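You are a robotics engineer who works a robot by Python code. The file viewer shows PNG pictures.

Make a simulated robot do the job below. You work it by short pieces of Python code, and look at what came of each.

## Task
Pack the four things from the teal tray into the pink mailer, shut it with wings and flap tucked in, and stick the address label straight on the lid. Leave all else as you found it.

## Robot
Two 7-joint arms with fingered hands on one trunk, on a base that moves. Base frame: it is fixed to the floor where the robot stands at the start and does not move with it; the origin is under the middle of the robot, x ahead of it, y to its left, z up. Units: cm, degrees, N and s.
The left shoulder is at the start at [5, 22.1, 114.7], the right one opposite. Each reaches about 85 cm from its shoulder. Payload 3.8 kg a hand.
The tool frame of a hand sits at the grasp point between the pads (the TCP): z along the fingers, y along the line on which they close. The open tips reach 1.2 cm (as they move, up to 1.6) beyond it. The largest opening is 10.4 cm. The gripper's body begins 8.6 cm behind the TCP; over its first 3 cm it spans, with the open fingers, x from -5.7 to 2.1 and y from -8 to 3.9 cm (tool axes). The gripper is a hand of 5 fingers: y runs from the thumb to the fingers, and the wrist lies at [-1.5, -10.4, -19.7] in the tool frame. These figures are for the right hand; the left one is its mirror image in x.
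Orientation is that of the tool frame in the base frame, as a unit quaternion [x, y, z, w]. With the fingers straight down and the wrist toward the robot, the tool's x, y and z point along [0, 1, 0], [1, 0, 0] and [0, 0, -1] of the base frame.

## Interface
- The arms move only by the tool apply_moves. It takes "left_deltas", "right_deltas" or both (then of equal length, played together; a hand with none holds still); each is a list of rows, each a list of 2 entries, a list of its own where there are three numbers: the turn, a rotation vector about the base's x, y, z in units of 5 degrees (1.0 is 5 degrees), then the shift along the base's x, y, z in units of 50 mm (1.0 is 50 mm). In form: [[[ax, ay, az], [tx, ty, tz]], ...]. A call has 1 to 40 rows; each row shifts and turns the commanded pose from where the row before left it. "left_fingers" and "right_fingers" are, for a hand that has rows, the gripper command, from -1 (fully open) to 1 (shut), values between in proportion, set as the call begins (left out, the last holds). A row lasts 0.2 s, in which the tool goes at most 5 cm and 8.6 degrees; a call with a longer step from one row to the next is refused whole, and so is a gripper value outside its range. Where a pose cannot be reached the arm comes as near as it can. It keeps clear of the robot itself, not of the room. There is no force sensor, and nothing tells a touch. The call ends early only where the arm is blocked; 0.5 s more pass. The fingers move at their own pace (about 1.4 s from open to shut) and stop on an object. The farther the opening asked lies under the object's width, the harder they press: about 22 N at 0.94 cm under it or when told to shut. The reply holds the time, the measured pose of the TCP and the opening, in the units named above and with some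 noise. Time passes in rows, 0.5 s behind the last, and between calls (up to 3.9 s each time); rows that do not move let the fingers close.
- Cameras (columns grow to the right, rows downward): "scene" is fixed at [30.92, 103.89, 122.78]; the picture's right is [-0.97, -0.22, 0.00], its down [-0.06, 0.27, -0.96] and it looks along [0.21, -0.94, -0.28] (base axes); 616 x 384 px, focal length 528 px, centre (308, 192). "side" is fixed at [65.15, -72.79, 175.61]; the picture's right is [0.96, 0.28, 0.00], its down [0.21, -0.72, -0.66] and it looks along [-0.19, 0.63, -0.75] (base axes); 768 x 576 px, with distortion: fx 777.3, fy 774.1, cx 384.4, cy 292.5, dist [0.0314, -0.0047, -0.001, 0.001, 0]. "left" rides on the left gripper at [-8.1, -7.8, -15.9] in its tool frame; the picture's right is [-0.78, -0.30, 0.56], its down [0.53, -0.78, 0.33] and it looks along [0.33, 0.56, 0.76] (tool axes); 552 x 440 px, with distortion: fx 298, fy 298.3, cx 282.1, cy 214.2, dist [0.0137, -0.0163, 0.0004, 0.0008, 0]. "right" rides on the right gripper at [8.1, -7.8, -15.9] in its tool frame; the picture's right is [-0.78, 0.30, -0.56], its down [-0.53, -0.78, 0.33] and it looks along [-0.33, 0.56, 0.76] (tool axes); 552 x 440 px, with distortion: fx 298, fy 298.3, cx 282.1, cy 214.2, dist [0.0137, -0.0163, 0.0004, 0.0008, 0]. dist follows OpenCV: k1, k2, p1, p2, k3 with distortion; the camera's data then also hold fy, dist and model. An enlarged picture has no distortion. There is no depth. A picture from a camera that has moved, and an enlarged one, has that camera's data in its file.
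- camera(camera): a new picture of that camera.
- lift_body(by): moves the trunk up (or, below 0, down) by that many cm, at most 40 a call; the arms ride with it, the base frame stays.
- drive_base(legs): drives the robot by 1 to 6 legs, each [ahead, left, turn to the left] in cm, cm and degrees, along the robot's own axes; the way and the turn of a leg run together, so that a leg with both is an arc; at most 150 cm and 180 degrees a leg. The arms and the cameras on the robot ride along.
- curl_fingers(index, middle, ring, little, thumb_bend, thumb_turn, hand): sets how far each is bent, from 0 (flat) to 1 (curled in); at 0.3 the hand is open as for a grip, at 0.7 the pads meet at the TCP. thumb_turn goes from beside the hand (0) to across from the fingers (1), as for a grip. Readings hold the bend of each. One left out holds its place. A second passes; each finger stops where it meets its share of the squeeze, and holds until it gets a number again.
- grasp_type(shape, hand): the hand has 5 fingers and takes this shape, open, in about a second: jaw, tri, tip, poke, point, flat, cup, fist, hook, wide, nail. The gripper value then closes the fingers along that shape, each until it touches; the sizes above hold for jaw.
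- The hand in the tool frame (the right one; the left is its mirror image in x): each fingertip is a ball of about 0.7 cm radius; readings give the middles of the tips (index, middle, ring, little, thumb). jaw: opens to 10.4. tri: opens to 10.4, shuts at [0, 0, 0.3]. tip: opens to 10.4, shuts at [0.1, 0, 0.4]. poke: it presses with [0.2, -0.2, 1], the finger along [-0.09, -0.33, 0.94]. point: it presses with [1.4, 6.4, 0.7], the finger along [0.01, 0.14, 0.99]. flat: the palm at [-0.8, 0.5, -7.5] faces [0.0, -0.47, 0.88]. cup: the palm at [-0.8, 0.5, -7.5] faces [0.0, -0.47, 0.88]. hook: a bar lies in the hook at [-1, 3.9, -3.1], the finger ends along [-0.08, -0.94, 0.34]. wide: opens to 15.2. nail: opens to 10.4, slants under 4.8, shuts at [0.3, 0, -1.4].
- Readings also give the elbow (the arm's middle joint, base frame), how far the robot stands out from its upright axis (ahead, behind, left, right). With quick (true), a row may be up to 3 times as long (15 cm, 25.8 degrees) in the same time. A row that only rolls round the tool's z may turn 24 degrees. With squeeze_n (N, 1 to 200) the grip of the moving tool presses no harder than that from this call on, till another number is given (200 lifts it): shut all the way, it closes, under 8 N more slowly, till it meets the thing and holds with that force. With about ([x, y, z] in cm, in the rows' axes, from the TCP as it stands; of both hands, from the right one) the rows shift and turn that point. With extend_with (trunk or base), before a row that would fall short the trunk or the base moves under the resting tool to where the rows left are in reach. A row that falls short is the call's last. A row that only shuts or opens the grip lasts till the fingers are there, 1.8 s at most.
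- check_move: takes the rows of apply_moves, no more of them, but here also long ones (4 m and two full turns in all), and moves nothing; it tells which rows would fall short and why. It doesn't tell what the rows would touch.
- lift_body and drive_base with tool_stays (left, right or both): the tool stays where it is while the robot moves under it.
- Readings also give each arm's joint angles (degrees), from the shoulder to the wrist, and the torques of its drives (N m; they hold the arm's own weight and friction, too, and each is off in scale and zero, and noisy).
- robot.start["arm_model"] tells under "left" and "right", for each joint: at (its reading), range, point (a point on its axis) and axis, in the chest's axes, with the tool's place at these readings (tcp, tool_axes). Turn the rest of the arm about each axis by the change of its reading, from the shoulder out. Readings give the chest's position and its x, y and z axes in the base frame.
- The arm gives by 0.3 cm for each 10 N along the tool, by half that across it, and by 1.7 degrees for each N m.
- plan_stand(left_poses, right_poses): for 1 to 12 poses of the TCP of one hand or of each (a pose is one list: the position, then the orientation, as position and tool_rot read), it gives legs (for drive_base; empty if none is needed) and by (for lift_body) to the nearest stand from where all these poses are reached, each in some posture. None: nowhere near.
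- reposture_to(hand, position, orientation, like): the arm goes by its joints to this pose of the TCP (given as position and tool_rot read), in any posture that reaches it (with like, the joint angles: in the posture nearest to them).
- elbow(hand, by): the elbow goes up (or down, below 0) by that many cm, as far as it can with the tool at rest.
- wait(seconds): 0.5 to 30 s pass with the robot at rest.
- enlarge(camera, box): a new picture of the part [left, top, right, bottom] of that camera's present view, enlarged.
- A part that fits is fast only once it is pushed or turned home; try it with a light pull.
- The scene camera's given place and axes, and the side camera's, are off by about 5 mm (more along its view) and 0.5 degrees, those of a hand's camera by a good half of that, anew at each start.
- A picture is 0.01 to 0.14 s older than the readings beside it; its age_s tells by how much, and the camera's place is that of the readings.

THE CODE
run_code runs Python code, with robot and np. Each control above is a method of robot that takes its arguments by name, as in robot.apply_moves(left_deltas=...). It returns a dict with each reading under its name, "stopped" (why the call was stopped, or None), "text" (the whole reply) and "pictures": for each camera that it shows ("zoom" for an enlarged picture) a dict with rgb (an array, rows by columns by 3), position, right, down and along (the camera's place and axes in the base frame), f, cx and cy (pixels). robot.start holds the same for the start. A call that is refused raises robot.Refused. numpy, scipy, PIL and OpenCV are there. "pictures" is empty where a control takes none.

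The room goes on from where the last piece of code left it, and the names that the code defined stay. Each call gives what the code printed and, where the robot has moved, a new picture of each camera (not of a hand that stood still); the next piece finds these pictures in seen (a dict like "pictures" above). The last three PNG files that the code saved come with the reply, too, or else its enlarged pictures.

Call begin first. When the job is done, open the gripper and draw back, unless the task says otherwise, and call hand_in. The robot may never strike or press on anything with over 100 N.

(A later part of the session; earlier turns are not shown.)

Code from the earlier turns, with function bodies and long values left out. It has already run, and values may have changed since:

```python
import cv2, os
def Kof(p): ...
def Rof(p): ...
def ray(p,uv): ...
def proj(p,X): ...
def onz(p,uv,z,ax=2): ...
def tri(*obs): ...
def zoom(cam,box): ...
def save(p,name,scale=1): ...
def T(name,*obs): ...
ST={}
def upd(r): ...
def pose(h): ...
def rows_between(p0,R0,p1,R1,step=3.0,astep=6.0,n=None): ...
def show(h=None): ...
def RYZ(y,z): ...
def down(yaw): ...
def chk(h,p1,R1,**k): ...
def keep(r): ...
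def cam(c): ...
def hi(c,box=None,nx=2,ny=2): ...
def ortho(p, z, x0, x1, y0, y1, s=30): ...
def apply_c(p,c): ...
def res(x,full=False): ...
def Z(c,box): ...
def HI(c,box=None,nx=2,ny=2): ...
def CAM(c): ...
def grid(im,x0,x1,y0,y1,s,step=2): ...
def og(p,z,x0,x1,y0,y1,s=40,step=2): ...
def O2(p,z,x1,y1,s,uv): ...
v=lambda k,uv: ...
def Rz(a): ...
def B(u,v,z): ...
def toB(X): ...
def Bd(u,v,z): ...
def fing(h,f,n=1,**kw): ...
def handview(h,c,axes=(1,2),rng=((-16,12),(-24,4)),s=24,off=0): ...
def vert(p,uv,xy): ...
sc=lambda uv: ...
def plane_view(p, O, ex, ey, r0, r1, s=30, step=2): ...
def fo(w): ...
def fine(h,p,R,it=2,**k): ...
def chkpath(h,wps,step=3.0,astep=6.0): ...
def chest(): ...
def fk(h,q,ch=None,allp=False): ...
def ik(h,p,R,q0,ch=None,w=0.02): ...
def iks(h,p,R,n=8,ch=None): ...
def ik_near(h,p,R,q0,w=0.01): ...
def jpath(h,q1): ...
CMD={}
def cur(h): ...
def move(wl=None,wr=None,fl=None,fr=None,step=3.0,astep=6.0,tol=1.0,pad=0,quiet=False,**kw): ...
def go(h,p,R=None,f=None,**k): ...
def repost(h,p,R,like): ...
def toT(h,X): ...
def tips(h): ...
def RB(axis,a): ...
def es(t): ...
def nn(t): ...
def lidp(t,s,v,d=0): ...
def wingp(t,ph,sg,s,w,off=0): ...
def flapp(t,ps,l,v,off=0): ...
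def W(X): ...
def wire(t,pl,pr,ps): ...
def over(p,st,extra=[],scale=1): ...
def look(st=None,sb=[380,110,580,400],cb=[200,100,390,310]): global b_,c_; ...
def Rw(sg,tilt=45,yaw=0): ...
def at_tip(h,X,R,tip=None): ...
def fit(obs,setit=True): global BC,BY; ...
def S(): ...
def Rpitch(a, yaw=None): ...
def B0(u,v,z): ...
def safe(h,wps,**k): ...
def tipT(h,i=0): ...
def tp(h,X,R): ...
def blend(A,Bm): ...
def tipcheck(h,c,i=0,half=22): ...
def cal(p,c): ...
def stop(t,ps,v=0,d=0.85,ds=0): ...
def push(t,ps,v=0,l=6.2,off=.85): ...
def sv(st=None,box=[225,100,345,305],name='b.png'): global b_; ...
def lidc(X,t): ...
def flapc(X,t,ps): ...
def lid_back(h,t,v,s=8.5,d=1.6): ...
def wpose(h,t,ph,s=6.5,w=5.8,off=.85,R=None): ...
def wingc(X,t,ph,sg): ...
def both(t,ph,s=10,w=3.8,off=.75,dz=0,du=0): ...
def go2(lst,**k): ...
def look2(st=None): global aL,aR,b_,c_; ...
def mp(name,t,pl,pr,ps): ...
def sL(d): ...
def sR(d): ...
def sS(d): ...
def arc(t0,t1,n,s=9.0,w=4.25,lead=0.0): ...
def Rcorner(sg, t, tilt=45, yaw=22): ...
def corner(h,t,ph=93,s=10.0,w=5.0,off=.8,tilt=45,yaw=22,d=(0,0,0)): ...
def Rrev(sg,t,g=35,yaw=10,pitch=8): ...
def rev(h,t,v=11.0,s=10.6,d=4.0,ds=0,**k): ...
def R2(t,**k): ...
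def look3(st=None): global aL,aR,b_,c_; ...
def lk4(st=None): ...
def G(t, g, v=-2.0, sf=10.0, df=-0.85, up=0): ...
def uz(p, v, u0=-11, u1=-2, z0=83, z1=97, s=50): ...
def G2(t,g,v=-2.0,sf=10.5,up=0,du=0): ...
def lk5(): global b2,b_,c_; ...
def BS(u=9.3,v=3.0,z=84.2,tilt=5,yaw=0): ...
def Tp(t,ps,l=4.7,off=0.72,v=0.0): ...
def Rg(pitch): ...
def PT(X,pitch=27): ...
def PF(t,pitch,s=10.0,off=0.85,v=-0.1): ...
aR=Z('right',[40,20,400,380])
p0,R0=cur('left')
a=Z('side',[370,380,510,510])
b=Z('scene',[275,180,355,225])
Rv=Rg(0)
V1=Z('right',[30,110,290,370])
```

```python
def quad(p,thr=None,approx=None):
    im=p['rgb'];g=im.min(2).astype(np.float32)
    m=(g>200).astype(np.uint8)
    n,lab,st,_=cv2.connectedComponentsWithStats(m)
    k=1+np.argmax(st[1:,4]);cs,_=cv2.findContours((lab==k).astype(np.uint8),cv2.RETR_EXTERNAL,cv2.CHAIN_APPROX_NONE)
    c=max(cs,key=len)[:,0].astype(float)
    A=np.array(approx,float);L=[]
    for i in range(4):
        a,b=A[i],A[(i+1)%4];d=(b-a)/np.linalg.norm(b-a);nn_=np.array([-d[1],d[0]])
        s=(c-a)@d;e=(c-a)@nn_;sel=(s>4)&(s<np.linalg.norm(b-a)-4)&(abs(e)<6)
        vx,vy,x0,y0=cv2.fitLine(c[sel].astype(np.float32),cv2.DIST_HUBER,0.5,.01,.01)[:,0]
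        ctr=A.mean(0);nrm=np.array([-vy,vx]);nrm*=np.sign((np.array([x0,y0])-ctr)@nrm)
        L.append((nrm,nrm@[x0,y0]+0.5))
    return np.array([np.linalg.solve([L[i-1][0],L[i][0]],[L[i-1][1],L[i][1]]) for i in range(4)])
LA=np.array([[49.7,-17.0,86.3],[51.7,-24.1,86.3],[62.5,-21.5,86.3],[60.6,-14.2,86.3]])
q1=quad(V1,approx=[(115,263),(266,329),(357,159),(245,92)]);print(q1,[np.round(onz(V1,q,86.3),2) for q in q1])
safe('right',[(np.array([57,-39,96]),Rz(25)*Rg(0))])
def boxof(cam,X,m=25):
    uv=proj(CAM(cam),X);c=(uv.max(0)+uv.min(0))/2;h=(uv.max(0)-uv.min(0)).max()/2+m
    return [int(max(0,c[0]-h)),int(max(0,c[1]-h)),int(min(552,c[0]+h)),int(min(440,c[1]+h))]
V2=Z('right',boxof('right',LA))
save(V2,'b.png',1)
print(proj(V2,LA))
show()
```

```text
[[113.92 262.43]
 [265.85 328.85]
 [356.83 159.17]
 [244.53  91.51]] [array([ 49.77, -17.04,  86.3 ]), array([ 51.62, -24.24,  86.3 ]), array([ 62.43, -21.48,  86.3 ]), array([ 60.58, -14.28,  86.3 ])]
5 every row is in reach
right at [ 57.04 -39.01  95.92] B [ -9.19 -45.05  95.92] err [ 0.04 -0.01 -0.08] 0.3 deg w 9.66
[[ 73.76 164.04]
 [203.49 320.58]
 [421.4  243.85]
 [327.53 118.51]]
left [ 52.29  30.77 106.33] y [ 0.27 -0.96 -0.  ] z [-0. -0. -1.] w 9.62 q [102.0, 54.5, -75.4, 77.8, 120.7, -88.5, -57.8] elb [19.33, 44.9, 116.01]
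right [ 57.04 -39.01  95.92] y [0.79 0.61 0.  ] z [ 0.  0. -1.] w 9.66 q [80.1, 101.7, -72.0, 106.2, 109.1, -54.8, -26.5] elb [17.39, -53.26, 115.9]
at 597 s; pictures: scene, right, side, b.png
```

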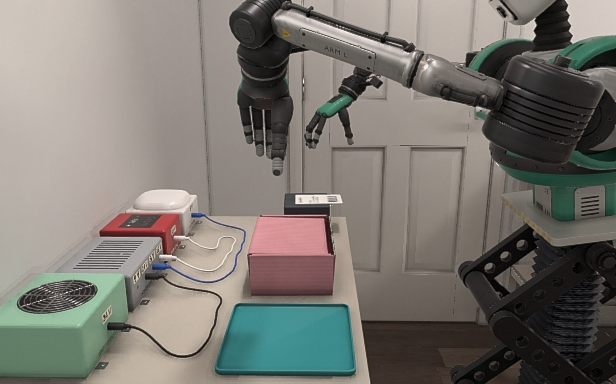

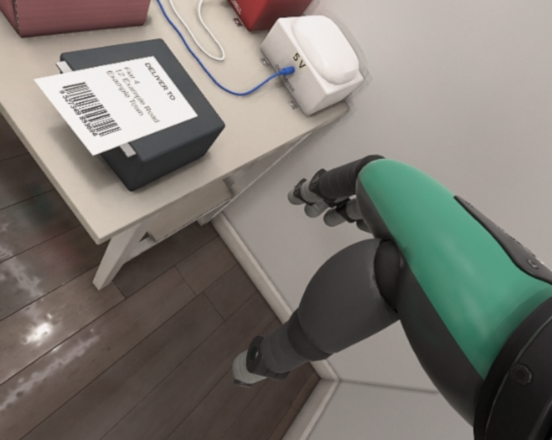

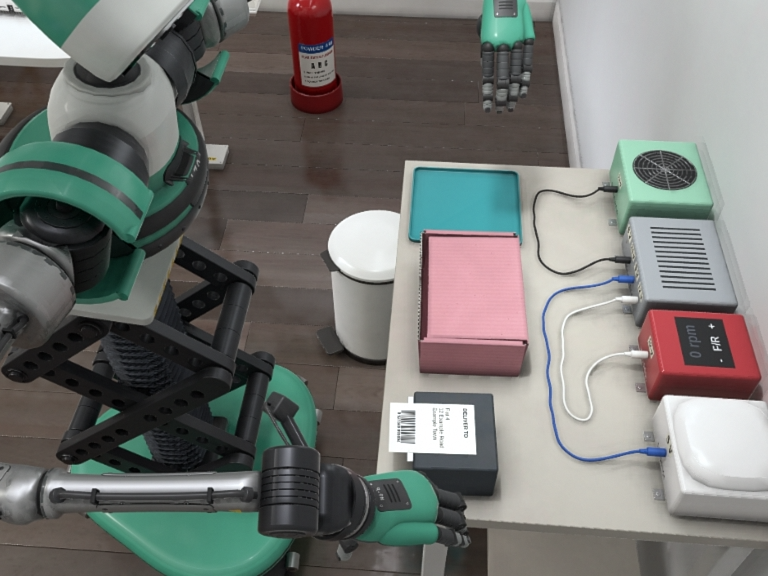

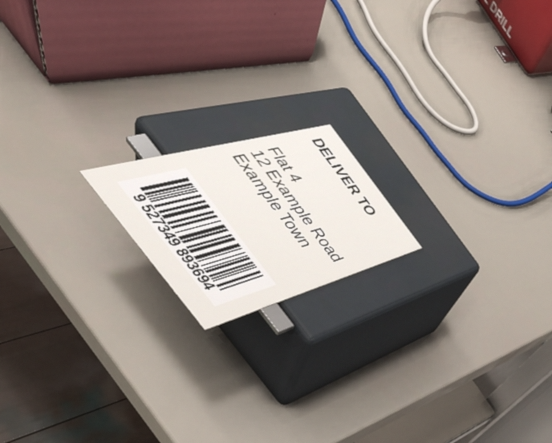

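```python
def quad(p,approx,thr=200):
    im=p['rgb'];g=im.min(2).astype(np.float32)
    m=(g>thr).astype(np.uint8)
    n,lab,st,_=cv2.connectedComponentsWithStats(m)
    k=1+np.argmax(st[1:,4]);cs,_=cv2.findContours((lab==k).astype(np.uint8),cv2.RETR_EXTERNAL,cv2.CHAIN_APPROX_NONE)
    c=max(cs,key=len)[:,0].astype(float)
    A=np.array(approx,float);L=[]
    for i in range(4):
        a,b=A[i],A[(i+1)%4];d=(b-a)/np.linalg.norm(b-a);n_=np.array([-d[1],d[0]])
        s=(c-a)@d;e=(c-a)@n_;sel=(s>4)&(s<np.linalg.norm(b-a)-4)&(abs(e)<5)
        vx,vy,x0,y0=cv2.fitLine(c[sel].astype(np.float32),cv2.DIST_HUBER,0.5,.01,.01)[:,0]
        ctr=A.mean(0);nrm=np.array([-vy,vx]);nrm*=np.sign((np.array([x0,y0])-ctr)@nrm)
        L.append((nrm,nrm@[x0,y0]+0.5))
    return np.array([np.linalg.solve([L[i-1][0],L[i][0]],[L[i-1][1],L[i][1]]) for i in range(4)])
q2=quad(V2,[(80,171),(205,330),(421,249),(329,124)]);print(q2)
def tri2(obs):
    A=np.zeros((3,3));b=np.zeros(3)
    for p,uv in obs:
        o,v=ray(p,uv);M=np.eye(3)-np.outer(v,v);A+=M;b+=M@o
    X=np.linalg.solve(A,b);return X,[np.linalg.norm(np.cross(X-ray(p,uv)[0],ray(p,uv)[1])) for p,uv in obs]
for i in range(4): print(tri2([(V1,q1[i]),(V2,q2[i])]), onz(V2,q2[i],86.3))
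qs=quad(a,[(165,100),(158,318),(544,329),(533,110)]);print([onz(a,q,86.3) for q in qs])
```

```text
[[ 79.12 170.59]
 [204.4  328.84]
 [421.12 247.23]
 [329.53 124.25]]
(array([ 49.84, -16.98,  85.9 ]), [np.float64(0.008900931285922125), np.float64(0.008900931285918368)]) [ 49.78 -17.29  86.3 ]
(array([ 51.69, -24.28,  85.95]), [np.float64(0.003954076045792765), np.float64(0.003954076045770603)]) [ 51.61 -24.45  86.3 ]
(array([ 62.63, -21.48,  85.96]), [np.float64(0.0012430985282851153), np.float64(0.0012430985282722243)]) [ 62.4  -21.69  86.3 ]
(array([ 60.79, -14.19,  85.91]), [np.float64(0.004907852087726904), np.float64(0.004907852087726667)]) [ 60.57 -14.54  86.3 ]
[array([ 50.07, -17.18,  86.3 ]), array([ 51.89, -24.46,  86.3 ]), array([ 62.83, -21.71,  86.3 ]), array([ 61.01, -14.44,  86.3 ])]
at 597 s; pictures: none, as the robot has not moved
```

```python
LY=14.3;LN=np.array([50.77,-20.63,85.93]);LD=Rz(LY).apply([1,0,0])
Rp=Rpitch(90,LY);print(Rp.apply(np.eye(3)))
```

```text
[[-0.25  0.97  0.  ]
 [ 0.    0.    1.  ]
 [ 0.97  0.25  0.  ]]
at 597 s; pictures: none, as the robot has not moved
```

```python
Pp=LN+0.75*LD
for nm,(p,R) in dict(pinch=(Pp,Rp),pre=(Pp-5*LD,Rp),lift=(Pp+[0,0,7],Rp),place=(B(-4,0,89),Rpitch(73)),hi=(Pp-5*LD+[0,0,8],Rp)).items():
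    print(nm);s=iks('right',p,R,n=10)
print(ST['chest position'])
```

```text
pinch
[-21.  33. -13. 104.  38.  63. -18.] margin 40 elbow [  7.55 -41.09  91.1 ]
[  5.  60. -56. 104.  70.  86. -36.] margin 29 elbow [ 19.68 -47.57  97.41]
[-17.  44. -24. 104.  50.  70. -26.] margin 40 elbow [ 11.24 -44.4   93.11]
[ -17.  -16.   23.  104.  149.  -60. -147.] margin 7 elbow [  3.04 -19.08  87.42]
[  -1.   58.  -48.  104. -114.  -83.  146.] margin 26 elbow [ 18.02 -47.31  96.59]
pre
[-31.  32.  -9. 108.  34.  66. -16.] margin 35 elbow [  3.52 -41.53  92.99]
[-29.  40. -16. 108.  42.  71. -22.] margin 36 elbow [  6.16 -44.15  94.2 ]
[-14.  58. -40. 108.  61.  85. -34.] margin 30 elbow [ 14.43 -48.35  97.59]
[-25.  49. -25. 108.  51.  77. -29.] margin 36 elbow [  9.78 -46.58  95.74]
[ -26.  -17.   23.  108.  153.  -64. -147.] margin 6 elbow [ -0.79 -19.56  89.25]
[  -7.   62.  -49.  108. -115.  -90.  144.] margin 25 elbow [ 16.63 -48.77  98.42]
lift
[-28.  33.  -5. 119.  40.  52. -20.] margin 25 elbow [  5.2  -41.79  92.45]
[-27.  40.  -9. 119.  48.  57. -26.] margin 25 elbow [  7.28 -44.24  93.88]
[ 10.  72. -60. 119.  78.  87. -42.] margin 25 elbow [ 21.33 -50.14 102.67]
[-24.  50. -16. 119.  58.  64. -33.] margin 25 elbow [ 10.81 -47.12  96.2 ]
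[ -21.  -16.   20.  119.  148.  -49. -143.] margin 7 elbow [  1.14 -19.53  88.2 ]
[  -4.   68.  -44.  119. -106.  -81.  139.] margin 25 elbow [ 18.79 -50.02 101.17]
place
[ -5.   4. -38. 108.  58.  38. -71.] margin 27 elbow [  9.58 -25.23  85.17]
[ 26.  26. -70. 108. -87. -71.  99.] margin 36 elbow [ 25.01 -32.46  88.23]
[   6.   15.  -50.  108. -104.  -52.  101.] margin 36 elbow [ 15.83 -29.47  85.35]
[ 17.  23. -61. 108. -93. -63.  99.] margin 36 elbow [ 21.36 -31.68  86.75]
hi
[-40.  24.   3. 125.  28.  52. -12.] margin 19 elbow [ -0.94 -39.65  94.26]
[  3.  78. -60. 125.  75.  93. -44.] margin 19 elbow [ 20.31 -51.42 105.37]
[-29.  67. -24. 125.  66.  81. -40.] margin 19 elbow [ 14.06 -51.06 102.48]
[ -32.  -17.   20.  125.  151.  -52. -143.] margin 6 elbow [ -3.17 -19.92  90.76]
[ -14.   75.  -42.  125. -108.  -89.  137.] margin 19 elbow [ 18.07 -51.5  104.36]
[5.73, -3.27, 114.72]
at 597 s; pictures: none, as the robot has not moved
```

```python
Ps=np.array([47.0,-33.0,96.0])
q,e=ik_near('right',Ps,Rp,np.array([-20,60,-25,120,60,75,-30.]));print(q,e)
q0=np.array(ST['right_joint angles'])
for t in np.linspace(0,1,9):
    P,RR,pts=fk('right',q0+(q-q0)*t,None,True);print(np.round(P,1),'wrist',np.round(pts[5],1),'elb',np.round(pts[3],1),'cam',np.round(P+RR.apply([8.1,-7.8,-15.9]),1))
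```

```text
[-20.03  99.25 -44.28 121.99  84.89 109.96 -26.39] 0.0002932944383307578
[ 56.9 -39.   95.9] wrist [ 49.5 -46.6 115.6] elb [ 17.3 -53.2 116. ] cam [ 45.7 -37.4 111.8]
[ 60.6 -37.7  93.2] wrist [ 49.4 -45.2 111. ] elb [ 17.9 -53.1 116.6] cam [ 46.7 -35.8 106.6]
[ 63.  -36.2  91.2] wrist [ 48.4 -43.9 106.3] elb [ 18.7 -53.  117.1] cam [ 46.8 -34.4 101.8]
[ 63.9 -34.4  90.1] wrist [ 46.7 -42.8 101.7] elb [ 19.5 -52.8 117.3] cam [ 45.9 -33.   97.5]
[ 63.2 -32.6  89.9] wrist [ 44.2 -41.8  97.4] elb [ 20.4 -52.6 117.4] cam [ 44.1 -31.8  93.9]
[ 60.9 -31.2  90.5] wrist [ 41.1 -41.   93.5] elb [ 21.2 -52.4 117.2] cam [ 41.5 -30.7  91. ]
[ 57.3 -30.5  91.9] wrist [ 37.3 -40.3  90.2] elb [ 21.9 -52.3 116.8] cam [ 38.  -29.7  89.1]
[ 52.6 -31.1  93.8] wrist [ 33.  -39.8  87.5] elb [ 22.6 -52.1 116.2] cam [ 34.  -29.2  88.2]
[ 47. -33.  96.] wrist [ 28.3 -39.3  85.5] elb [ 23.  -52.  115.5] cam [ 29.6 -29.1  88.2]
at 597 s; pictures: none, as the robot has not moved
```

```python
upd(robot.grasp_type(shape='tri',hand='right'))
safe('right',[(np.array([53,-46,104.]),cur('right')[1])],fr=fo(3.0))
Ps=np.array([49.0,-42.0,98.0])
s=iks('right',Ps,Rp,n=10)
q=s[0][0] if abs(s[0][0][6])<90 else None
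q0=np.array(ST['right_joint angles']);print(q0,ST['right_fingertips'])
for t in np.linspace(0,1,9):
    P,RR,pts=fk('right',q0+(q-q0)*t,None,True);print(np.round(P,1),'wrist',np.round(pts[5],1),'elb',np.round(pts[3],1),'cam',np.round(P+RR.apply([8.1,-7.8,-15.9]),1))
```

```text
4 every row is in reach
right at [ 52.95 -46.16 104.01] B [-14.76 -51.11 104.01] err [-0.05 -0.16  0.01] 0.4 deg w 3.44
[-27.   9.  45. 112. -10.  51.  53.] margin 32 elbow [  0.84 -33.71  89.75]
[  57.  105. -112.  112.   81.   98.   -7.] margin 17 elbow [ 15.53 -53.32 116.57]
[  48.  104. -104.  112.   83.  100.   -8.] margin 15 elbow [ 16.56 -53.2  117.09]
[ -3.  -9.  62. 112. 133. -64. -99.] margin 14 elbow [  9.2  -23.12  85.22]
[ -45.   29.   36.  113. -153.  -54. -156.] margin 11 elbow [ -0.75 -43.1   97.33]
[ 84.4 109.4 -64.7 100.7 117.5 -69.7 -35.2] [[0.94, 2.17, 0.39], [-0.89, 2.33, 0.43], [-2.52, -0.74, -5.51], [-3.59, -0.75, -6.21], [0.05, -2.5, 0.31]]
[ 52.9 -46.  104. ] wrist [ 45.5 -53.6 123.7] elb [ 13.2 -53.3 117.1] cam [ 41.7 -44.4 119.8]
[ 62.9 -39.2 104.4] wrist [ 51.2 -45.3 122.5] elb [ 19.7 -52.8 116.4] cam [ 48.5 -36.4 117.2]
[ 69.9 -30.  105.5] wrist [ 54.3 -38.3 119.3] elb [ 24.8 -51.4 112.8] cam [ 52.6 -28.9 114.5]
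[ 73.1 -22.3 107.9] wrist [ 55.3 -33.8 115.1] elb [ 27.4 -49.3 107.2] cam [ 54.2 -23.6 112.5]
[ 73.5 -19.9 110.6] wrist [ 54.9 -32.4 110.4] elb [ 26.9 -46.8 100.8] cam [ 54.1 -21.7 110.7]
[ 71.5 -23.4 111.6] wrist [ 53.  -33.9 104.8] elb [ 23.3 -44.   94.7] cam [ 52.5 -23.7 107.8]
[ 66.9 -30.4 109.4] wrist [ 48.9 -37.8  98.3] elb [ 17.1 -41.   90.4] cam [ 48.8 -28.1 102.8]
[ 59.2 -37.4 104.4] wrist [ 41.5 -43.   92. ] elb [  9.2 -37.6  88.5] cam [ 42.  -33.3  96.2]
[ 49. -42.  98.] wrist [ 30.3 -48.3  87.5] elb [  0.8 -33.7  89.8] cam [ 31.6 -38.1  90.2]
at 602 s; pictures: scene, right, side
```

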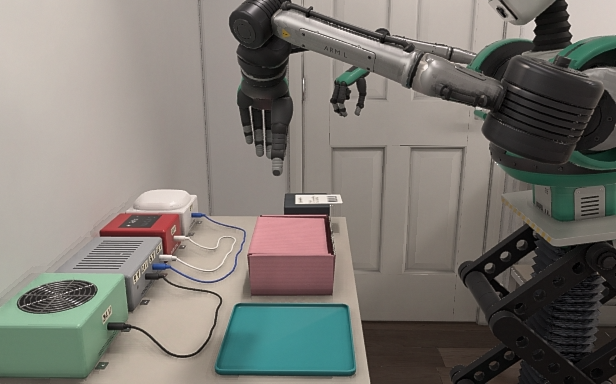

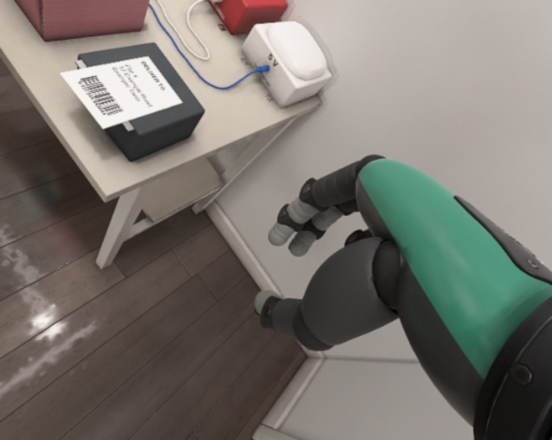

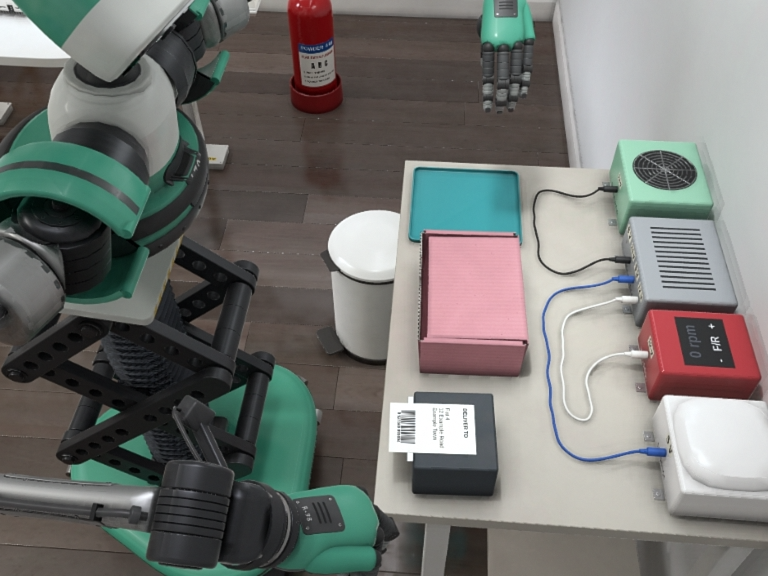

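```python
Ps=np.array([49.0,-42.0,103.0])
q,e=ik_near('right',Ps,Rp,np.array([-27,30,20,115,20,55,10.]));print(q,e)
try:
    repost('right',Ps,Rp,q)
except robot.Refused as ex: print('refused',ex)
```

```text
[-46.93  27.69  43.02 119.9   27.89  47.29  27.14] 0.00013765868795101026
refused it found no way there; nothing moved
at 604 s; pictures: scene, side
```

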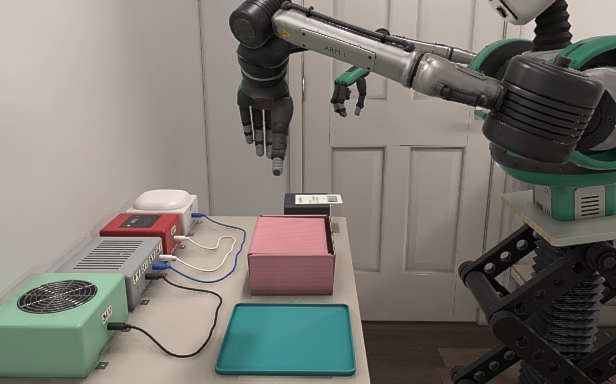

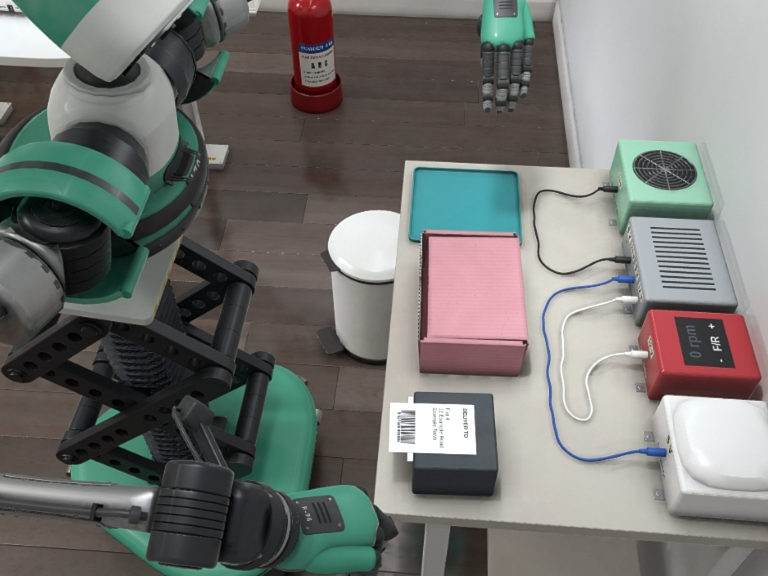

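```python
Ps=np.array([48.0,-24.0,99.0])
q,e=ik_near('right',Ps,Rp,np.array([-28,42,-5,125,45,55,-22.]));print(q,e)
q0=np.array(ST['right_joint angles'])
path=[]
for t in np.linspace(0,1,9):
    qq=q0+(q-q0)*t
    P,RR,pts=fk('right',qq,None,True);path.append((P,RR,qq));print(np.round(P,1),'wrist',np.round(pts[5],1),'elb',np.round(pts[3],1),'cam',np.round(P+RR.apply([8.1,-7.8,-15.9]),1))
```

```text
[-45.03  39.18   8.75 132.74  48.46  52.93 -22.11] 0.00011448936178240805
[ 52.9 -46.  104. ] wrist [ 45.5 -53.6 123.7] elb [ 13.2 -53.3 117.1] cam [ 41.7 -44.4 119.8]
[ 59.5 -39.1 100.1] wrist [ 50.3 -45.9 119.3] elb [ 18.2 -53.  117.1] cam [ 46.1 -37.6 114.1]
[ 63.2 -30.2  95.6] wrist [ 52.2 -38.9 113. ] elb [ 22.2 -52.3 114.7] cam [ 47.8 -31.  107.5]
[ 63.8 -21.1  92.2] wrist [ 51.5 -33.3 106.4] elb [ 24.3 -51.4 110.5] cam [ 47.  -25.  101.5]
[ 62.1 -14.1  91.1] wrist [ 48.7 -29.4 100.5] elb [ 23.9 -50.4 105.6] cam [ 44.6 -20.3  96.9]
[ 59.6 -10.9  92.2] wrist [ 44.7 -27.2  95.8] elb [ 21.  -49.4 101. ] cam [ 41.3 -17.3  94.1]
[ 56.9 -12.3  94.3] wrist [ 40.  -26.8  92.2] elb [ 15.8 -48.4  97.8] cam [ 37.9 -16.4  92.5]
[ 53.3 -17.4  96.6] wrist [ 34.9 -28.   89.8] elb [  9.1 -47.2  96.8] cam [ 34.5 -17.5  91.6]
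[ 48. -24.  99.] wrist [ 29.3 -30.3  88.5] elb [  1.9 -45.8  98.5] cam [ 30.6 -20.1  91.2]
at 604 s; pictures: none, as the robot has not moved
```

```python
legs=[];qp=q0
for i,P in zip([2,4,6,8],[(61,-38,106),(62,-30,105),(57,-27,103),(49,-25,99)]):
    qq,e=ik_near('right',np.array(P,float),path[i][1],path[i][2]);legs.append((np.array(P,float),path[i][1],qq))
    print(np.round(qq),'e %.2f'%e,[np.round(fk('right',qp+(qq-qp)*t)[0],0) for t in(.25,.5,.75)]);qp=qq
```

```text
[ 61. 102. -44. 102. 119. -53. -45.] e 0.00 [array([ 55., -44., 105.]), array([ 57., -42., 105.]), array([ 59., -40., 106.])]
[ 69. 104. -65. 110. 164. -29. -88.] e 0.00 [array([ 61., -35., 106.]), array([ 61., -32., 105.]), array([ 61., -31., 105.])]
[-56.  62.  47. 125.  40.  27.  25.] e 0.00 [array([ 64., -23., 100.]), array([ 65., -18.,  99.]), array([ 63., -21., 102.])]
[-44.  40.  10. 131.  50.  53. -21.] e 0.00 [array([ 55., -27., 101.]), array([ 53., -26., 100.]), array([ 51., -26.,  99.])]
at 604 s; pictures: none, as the robot has not moved
```

```python
for P,RR,qq in legs:
    r=repost('right',P,RR,qq)
    if r['stopped']: break
```

```text
right [ 61.03 -38.01 106.03] y [0.6  0.78 0.17] z [ 0.29 -0.02 -0.96] w 2.99 q [62.2, 101.4, -44.7, 102.7, 118.3, -53.3, -44.9] elb [18.3, -52.92, 118.16]
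right [ 61.96 -29.94 104.96] y [0.39 0.71 0.59] z [ 0.53  0.35 -0.77] w 3.0 q [74.2, 103.0, -69.8, 109.8, 161.3, -29.5, -86.4] elb [16.74, -53.22, 116.97]
right [ 57.04 -27.   103.  ] y [0.27 0.28 0.92] z [ 0.76  0.53 -0.38] w 3.0 q [48.2, 113.2, -72.1, 127.4, 77.3, 50.3, 3.2] elb [15.73, -52.31, 120.02]
Traceback (most recent call last):
  File "code131", line 2, in <module>
    r=repost('right',P,RR,qq)
  File "code23", line 34, in repost
    r=upd(robot.reposture_to(hand=h,position=list(map(float,p)),orientation=list(map(float,R.as_quat())),like=list(map(float,like))))
          ~~~~~~~~~~~~~~~~~~^^^^^^^^^^^^^^^^^^^^^^^^^^^^^^^^^^^^^^^^^^^^^^^^^^^^^^^^^^^^^^^^^^^^^^^^^^^^^^^^^^^^^^^^^^^^^^^^^^^^^^^^
Refused: it found no way there; nothing moved
at 615 s; pictures: scene, right, side
```

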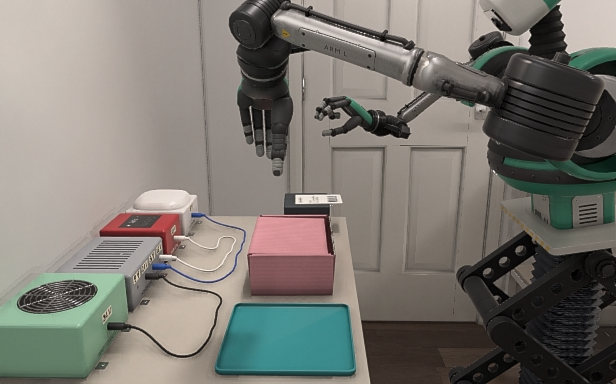

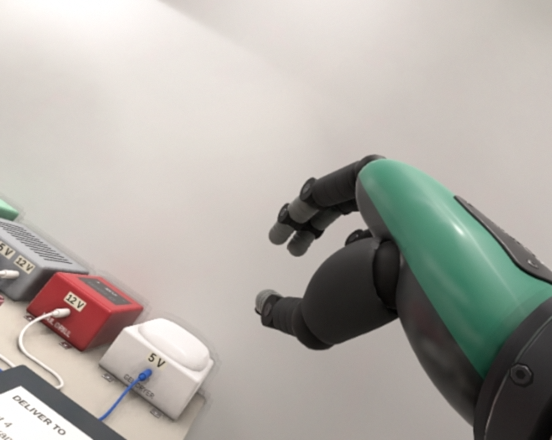

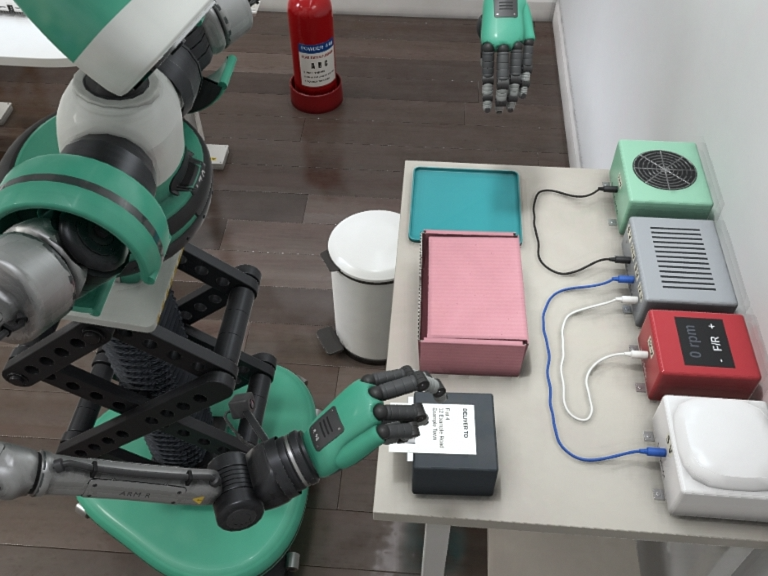

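```python
r=upd(robot.elbow(hand='right',by=-20));CMD.clear()
print(r['stopped'],r['text'][-400:]);show();print(ST['chest position'],ST['chest axes'])
```

```text
None : [103.4, 115.0, -114.4, 127.6, 55.6, 32.0, 15.5]
right_joint torques: [3.64, -0.92, 5.53, 3.24, 0.24, 0.73, 0.0]
right_elbow: [10.84, -53.11, 110.59]
trunk travel left (down, up): [-20.5, 25.1]
robot x, y, heading: [4.89, -3.58, 11.7]
stands out: [60.1, 36.7, 50.9, 56.2]
chest position: [6.31, -3.13, 112.95]
chest axes: [[0.9655, 0.1995, -0.1673], [-0.2024, 0.9793, 0.0], [0.1639, 0.0338, 0.9859]]
left [ 52.31  30.72 106.13] y [ 0.27 -0.96  0.  ] z [-0. -0. -1.] w 9.62 q [109.4, 55.1, -81.5, 78.0, 124.6, -88.2, -57.7] elb [19.4, 44.91, 116.24]
right [ 57.03 -27.02 103.03] y [0.27 0.28 0.92] z [ 0.76  0.52 -0.38] w 3.0 q [103.4, 115.0, -114.4, 127.6, 55.6, 32.0, 15.5] elb [10.84, -53.11, 110.59]
[6.31, -3.13, 112.95] [[0.9655, 0.1995, -0.1673], [-0.2024, 0.9793, 0.0], [0.1639, 0.0338, 0.9859]]
at 620 s; pictures: scene, side
```

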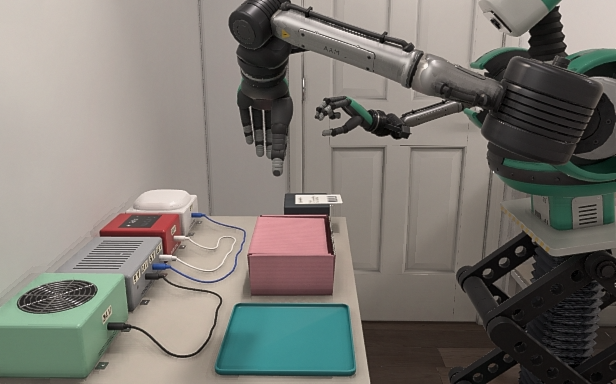

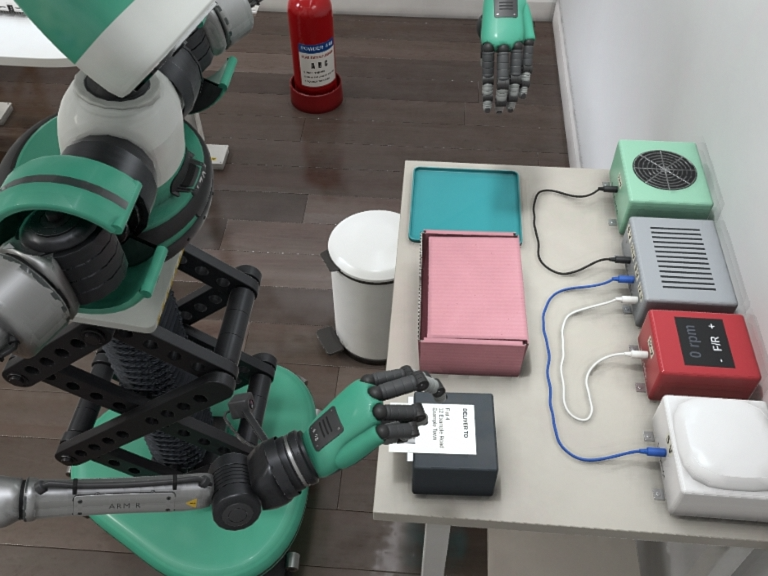

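```python
p0,R0=pose('right');q0=np.array(ST['right_joint angles'])
P1=np.array([68,-8,108.])
qq,e=ik_near('right',P1,R0,np.array([90,60,-105,110,50,40,0.]));print(qq,e)
for t in np.linspace(0,1,6):
    P,RR,pts=fk('right',q0+(qq-q0)*t,None,True);print(np.round(P,1),'wrist',np.round(pts[5],1),'elb',np.round(pts[3],1),'cam',np.round(P+RR.apply([8.1,-7.8,-15.9]),1))
repost('right',P1,R0,qq)
```

```text
[ 105.94   72.28 -107.96  118.2   124.3    32.86  -43.18] 0.0007945824392674271
[ 56.9 -27.  103.1] wrist [ 40.  -41.5 101. ] elb [ 10.6 -53.  110.4] cam [ 37.9 -31.  101.3]
[ 59.9 -24.2 104.9] wrist [ 43.1 -38.6 101.9] elb [ 15.  -53.3 110.7] cam [ 41.1 -28.2 102.3]
[ 62.7 -21.  106.4] wrist [ 45.9 -35.2 102.8] elb [ 19.4 -52.9 111.1] cam [ 43.9 -24.8 103.4]
[ 65.1 -17.2 107.4] wrist [ 48.2 -31.4 103.8] elb [ 23.6 -51.9 111.6] cam [ 46.2 -20.9 104.4]
[ 66.9 -12.9 107.9] wrist [ 49.9 -27.1 104.9] elb [ 27.7 -50.3 112.1] cam [ 48.  -16.6 105.4]
[ 68.  -8. 108.] wrist [ 51.1 -22.5 106. ] elb [ 31.4 -48.  112.7] cam [ 49.  -12.  106.3]
right [ 68.04  -7.83 107.97] y [0.27 0.28 0.92] z [ 0.76  0.52 -0.38] w 3.0 q [101.4, 72.5, -103.3, 118.3, 125.0, 32.3, -44.9] elb [31.37, -48.06, 112.24]
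at 624 s; pictures: scene, right, side
```

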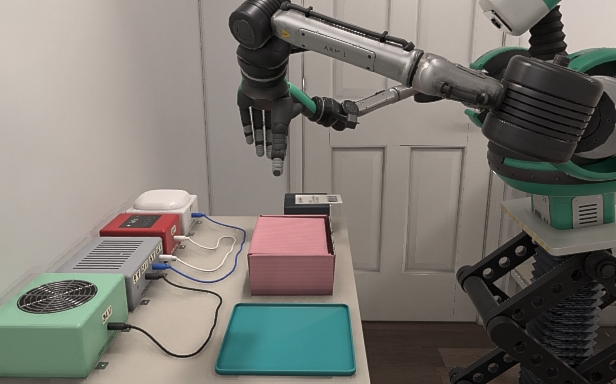

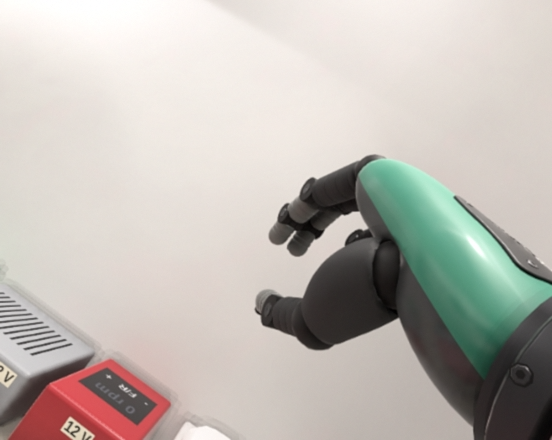

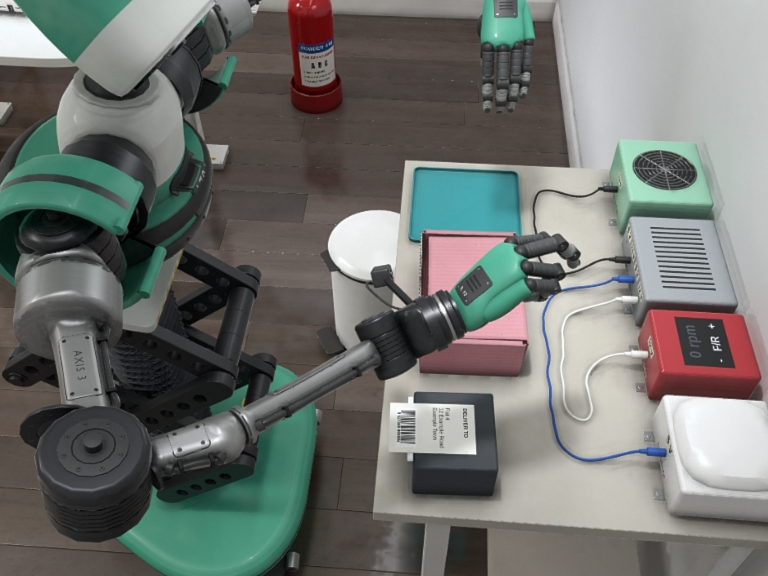

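```python
r=upd(robot.elbow(hand='right',by=-22));CMD.clear();show('right')
w=[(np.array([56,-14,101.]),Rpitch(80,LY+5)),(Pp-6*LD+[0,0,9],Rp),(Pp-6*LD,Rp)]
chkpath('right',w+[(Pp,Rp)])
```

```text
right [ 68.02  -7.86 107.97] y [0.27 0.28 0.92] z [ 0.76  0.52 -0.38] w 3.0 q [33.6, 56.2, -24.4, 118.5, 163.0, 13.0, -106.8] elb [28.54, -45.13, 97.83]
17 every row is in reach
at 629 s; pictures: scene, side
```

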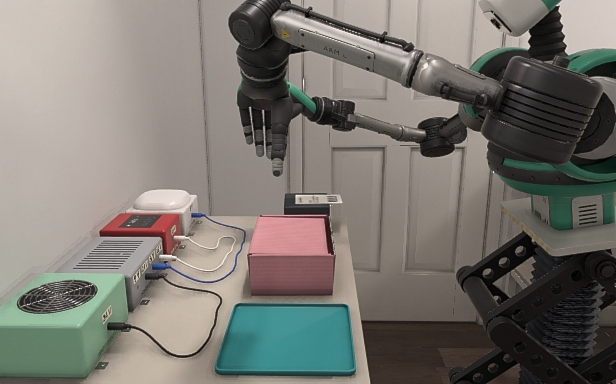

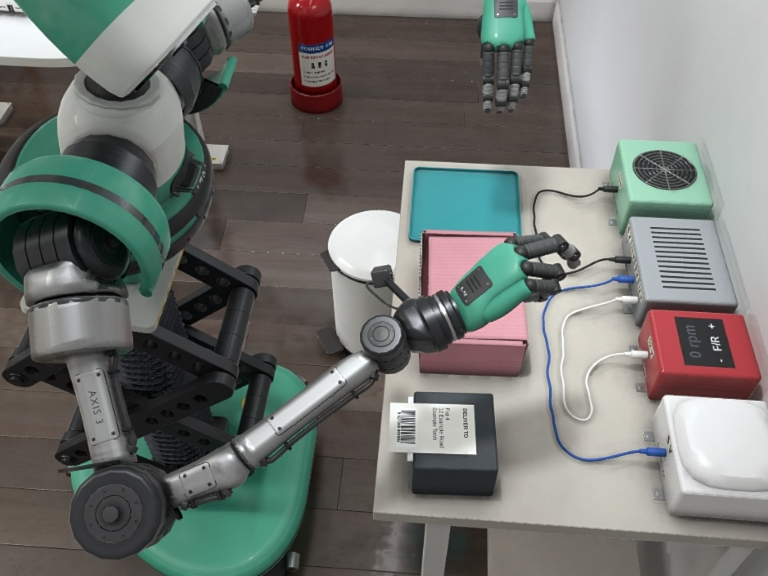

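```python
move(wr=w[:2],step=2,astep=4);show('right')
move(wr=w[2:],step=2);show('right')
fing('right',1,squeeze_n=20)
print(ST['right_fingertips'],ST['right_grip_width'])
b_=Z('scene',[300,165,420,240]);save(b_,'b.png',1.5)
aR=Z('right',[150,130,400,380]);save(aR,'a.png',1.5)
```

```text
right at [ 45.61 -21.98  95.02] B [-16.55 -25.91  95.02] err [-0.07 -0.05  0.09] 0.5 deg w 3.0
right [ 45.61 -21.98  95.02] y [0.   0.01 1.  ] z [ 0.97  0.25 -0.  ] w 3.0 q [-37.7, -8.3, 16.6, 130.3, 163.4, -47.8, -151.3] elb [-5.29, -24.6, 91.32]
right at [ 45.65 -22.1   85.85] B [-16.53 -26.03  85.85] err [-0.03 -0.17 -0.08] 0.5 deg w 3.0
right [ 45.65 -22.1   85.85] y [-0.    0.01  1.  ] z [0.97 0.25 0.  ] w 3.0 q [-30.5, -9.0, 17.5, 109.2, 162.9, -61.8, -155.0] elb [-2.22, -23.69, 89.71]
[[0.85, 0.26, 0.41], [-0.86, 0.33, 0.4], [-2.52, -0.74, -5.51], [-3.59, -0.75, -6.21], [-0.01, -0.65, 0.35]] 0.0
at 640 s; pictures: scene, right, side, b.png, a.png
```

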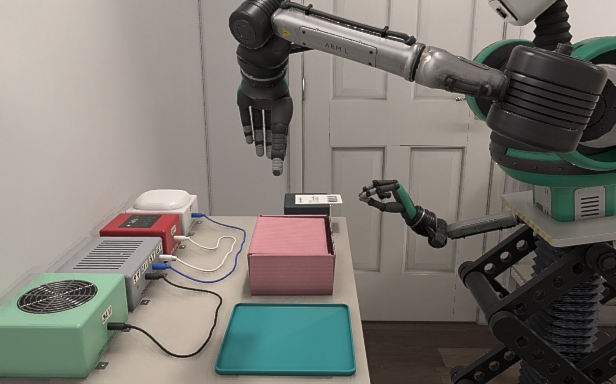

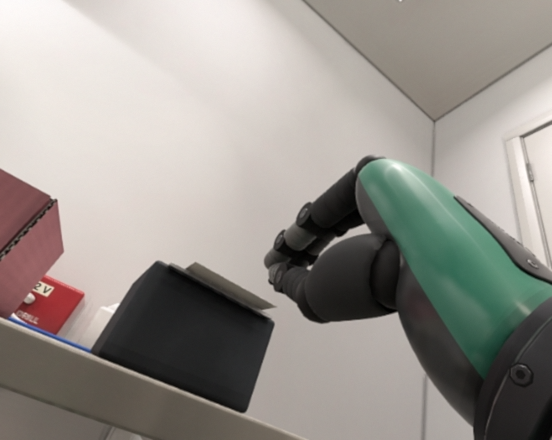

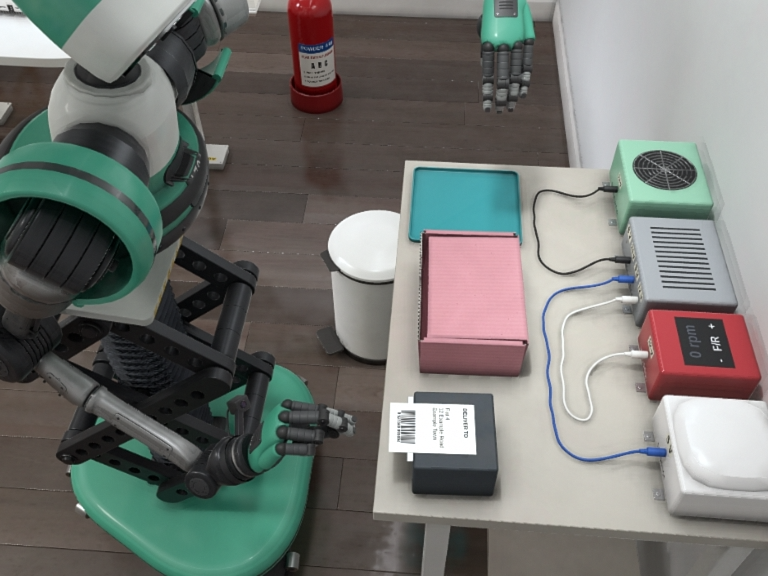

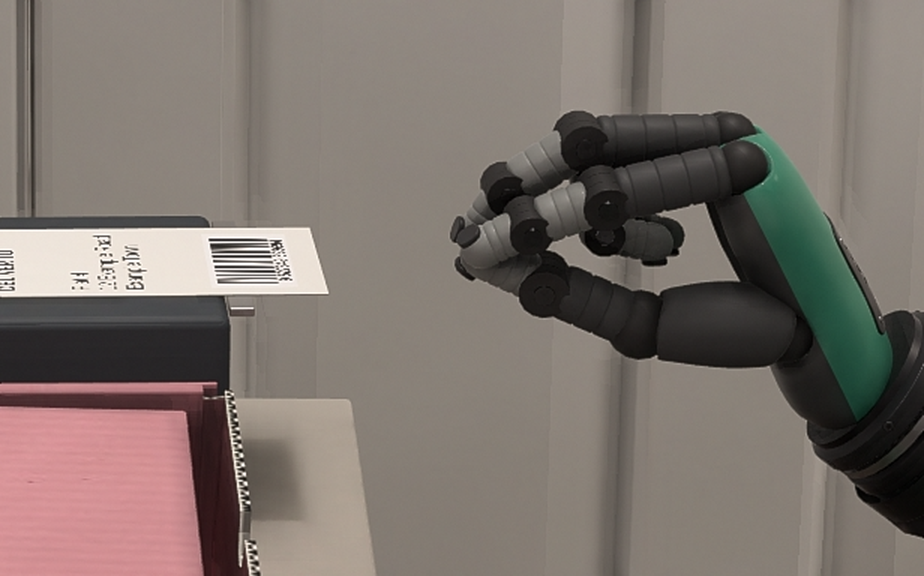

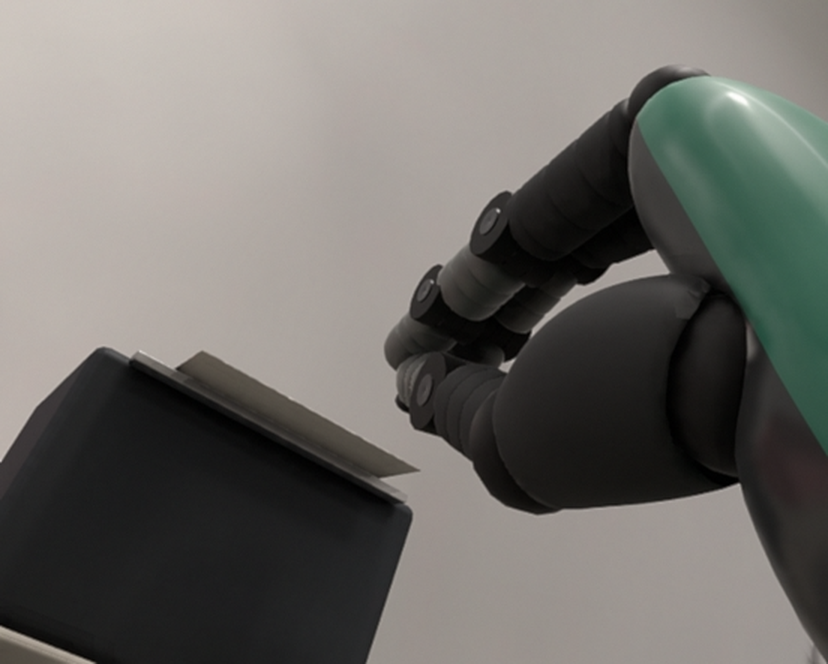

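```python
q0=np.array(ST['right_joint angles'])
QA=np.array([-35,25,15,128,160,-25,-150.]);QB=np.array([-35,25,15,128,35,25,-15.])
QC,e=ik_near('right',Pp-6*LD+[0,0,3],Rp,np.array([-30,35,-10,112,40,66,-20.]));print(QC,e)
for qa,qb in[(q0,QA),(QA,QB),(QB,QC)]:
    print('leg')
    for t in np.linspace(0,1,5):
        P,RR,pts=fk('right',qa+(qb-qa)*t,None,True);print(np.round(P,1),'wrist',np.round(pts[5],1),'elb',np.round(pts[3],1),'cam',np.round(P+RR.apply([8.1,-7.8,-15.9]),1))
```

```text
[-36.28  36.96  -8.38 115.71  39.4   66.09 -21.02] 3.177333688570254e-05
leg
[ 45.6 -22.2  86.1] wrist [ 26.9 -28.7  75.7] elb [ -2.4 -23.7  89.9] cam [ 28.2 -18.4  78.2]
[ 47.6 -22.3  87.1] wrist [ 28.7 -31.   78.8] elb [ -2.1 -28.1  90. ] cam [ 29.5 -20.5  80.1]
[ 49.2 -21.8  88.1] wrist [ 30.4 -32.4  82.1] elb [ -1.4 -32.3  90.6] cam [ 30.6 -21.7  82.2]
[ 50.4 -20.9  89.1] wrist [ 31.8 -32.8  85.5] elb [ -0.3 -36.3  91.7] cam [ 31.5 -22.2  84.4]
[ 51.1 -19.5  90.1] wrist [ 32.9 -32.4  88.7] elb [  1.2 -40.1  93.2] cam [ 32.1 -22.1  86.4]
leg
[ 51.1 -19.5  90.1] wrist [ 32.9 -32.4  88.7] elb [  1.2 -40.1  93.2] cam [ 32.1 -22.1  86.4]
[ 52.  -21.6  84.6] wrist [ 32.9 -32.4  88.7] elb [  1.2 -40.1  93.2] cam [ 32.6 -22.2  85.9]
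[ 53.7 -25.8  83.7] wrist [ 32.9 -32.4  88.7] elb [  1.2 -40.1  93.2] cam [ 34.6 -22.3  86.1]
[ 54.9 -28.4  87.6] wrist [ 32.9 -32.4  88.7] elb [  1.2 -40.1  93.2] cam [ 36.3 -22.4  87.3]
[ 53.9 -26.5  93.4] wrist [ 32.9 -32.4  88.7] elb [  1.2 -40.1  93.2] cam [ 35.5 -22.1  89.1]
leg
[ 53.9 -26.5  93.4] wrist [ 32.9 -32.4  88.7] elb [  1.2 -40.1  93.2] cam [ 35.5 -22.1  89.1]
[ 52.6 -24.6  92.5] wrist [ 32.1 -31.   86.1] elb [  1.7 -41.1  93.7] cam [ 34.3 -20.6  87. ]
[ 50.7 -23.1  91.4] wrist [ 30.9 -29.8  83.4] elb [  2.2 -42.   94.2] cam [ 32.7 -19.4  85. ]
[ 48.4 -22.2  90.2] wrist [ 29.1 -28.9  80.9] elb [  2.8 -43.   94.7] cam [ 30.7 -18.5  83. ]
[ 45.7 -21.9  88.9] wrist [ 26.9 -28.3  78.5] elb [  3.4 -43.9  95.3] cam [ 28.3 -18.   81.1]
at 640 s; pictures: none, as the robot has not moved
```

```python
qs,e=ik_near('right',Pp-6*LD+[0,0,12],Rp,q0);print(qs,e)
QA=np.array([-20,25,15,136,158,-20,-148.]);QB=np.array([-20,25,15,136,40,20,-20.])
QC,e=ik_near('right',Pp-4*LD+[0,0,12],Rp,np.array([-30,35,-5,125,40,55,-20.]));print(QC,e)
for qa,qb in[(qs,QA),(QA,QB),(QB,QC)]:
    print('leg')
    for t in np.linspace(0,1,5):
        P,RR,pts=fk('right',qa+(qb-qa)*t,None,True);print(np.round(P,1),'wrist',np.round(pts[5],1),'elb',np.round(pts[3],1),'cam',np.round(P+RR.apply([8.1,-7.8,-15.9]),1))
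```

```text
[ -38.27   -9.01   16.44  133.98  162.2   -44.52 -149.77] 0.00012399395453727762
[-41.08  34.01   3.19 132.23  42.67  50.57 -22.8 ] 7.580162995564516e-05
leg
[ 45.7 -21.9  97.9] wrist [ 26.9 -28.3  87.5] elb [ -5.4 -24.3  92.2] cam [ 28.3 -18.   90.1]
[ 48.1 -20.3  99.5] wrist [ 30.  -28.8  89.6] elb [ -2.9 -28.2  90.6] cam [ 30.6 -18.3  91.3]
[ 50.4 -18.8 101.3] wrist [ 32.8 -29.1  92. ] elb [  0.1 -32.   89.6] cam [ 32.9 -18.5  92.7]
[ 52.3 -17.5 103.3] wrist [ 35.3 -29.3  94.8] elb [  3.4 -35.5  89.3] cam [ 35.1 -18.6  94.3]
[ 54.1 -16.4 105.5] wrist [ 37.4 -29.3  97.9] elb [  7.  -38.9  89.8] cam [ 37.2 -18.7  96.1]
leg
[ 54.1 -16.4 105.5] wrist [ 37.4 -29.3  97.9] elb [  7.  -38.9  89.8] cam [ 37.2 -18.7  96.1]
[ 56.3 -17.9 101.7] wrist [ 37.4 -29.3  97.9] elb [  7.  -38.9  89.8] cam [ 37.7 -18.8  95.9]
[ 58.  -21.1 101.3] wrist [ 37.4 -29.3  97.9] elb [  7.  -38.9  89.8] cam [ 39.2 -18.8  96.7]
[ 58.1 -23.5 104.3] wrist [ 37.4 -29.3  97.9] elb [  7.  -38.9  89.8] cam [ 40.2 -18.9  98.2]
[ 56.  -22.9 108.6] wrist [ 37.4 -29.3  97.9] elb [  7.  -38.9  89.8] cam [ 39.3 -18.9  99.5]
leg
[ 56.  -22.9 108.6] wrist [ 37.4 -29.3  97.9] elb [  7.  -38.9  89.8] cam [ 39.3 -18.9  99.5]
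[ 54.4 -22.1 105.8] wrist [ 35.9 -28.7  95.1] elb [  5.3 -40.1  91.2] cam [ 37.5 -18.3  96.9]
[ 52.5 -21.6 103.1] wrist [ 34.  -28.3  92.4] elb [  3.8 -41.3  92.7] cam [ 35.4 -17.9  94.4]
[ 50.2 -21.3 100.4] wrist [ 31.7 -27.9  89.8] elb [  2.5 -42.5  94.4] cam [ 33.  -17.6  92.1]
[ 47.6 -21.4  97.9] wrist [ 28.9 -27.8  87.5] elb [  1.3 -43.5  96.2] cam [ 30.2 -17.5  90.1]
at 640 s; pictures: none, as the robot has not moved
```

```python
safe('right',[(Pp-6*LD+[0,0,12],Rp)])
for qq in(QA,QB,QC):
    P,RR=fk('right',qq)
    try: r=repost('right',P,RR,qq)
    except robot.Refused as ex: print('refused',ex);break
    if r['stopped']: break
```

```text
5 every row is in reach
right at [ 45.72 -21.91  97.94] B [-16.42 -25.86  97.94] err [0.04 0.02 0.01] 0.7 deg w 0.0
right [ 54.01 -16.35 105.59] y [-0.1   0.4   0.91] z [ 0.92  0.38 -0.06] w 0.0 q [-19.1, 21.7, 15.6, 136.1, 149.0, -21.6, -139.9] elb [6.64, -37.36, 88.84]
right [ 55.84 -22.82 108.6 ] y [-0.05  0.11  0.99] z [0.98 0.19 0.03] w 0.0 q [-12.5, 105.4, -20.1, 136.5, 104.4, 89.9, -45.7] elb [24.89, -50.78, 119.33]
right [ 47.63 -21.28  97.56] y [-0.  0.  1.] z [0.97 0.25 0.  ] w 0.0 q [-29.4, 74.1, -21.3, 131.4, 73.5, 82.6, -44.1] elb [16.52, -52.09, 105.56]
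at 651 s; pictures: scene, right, side
```

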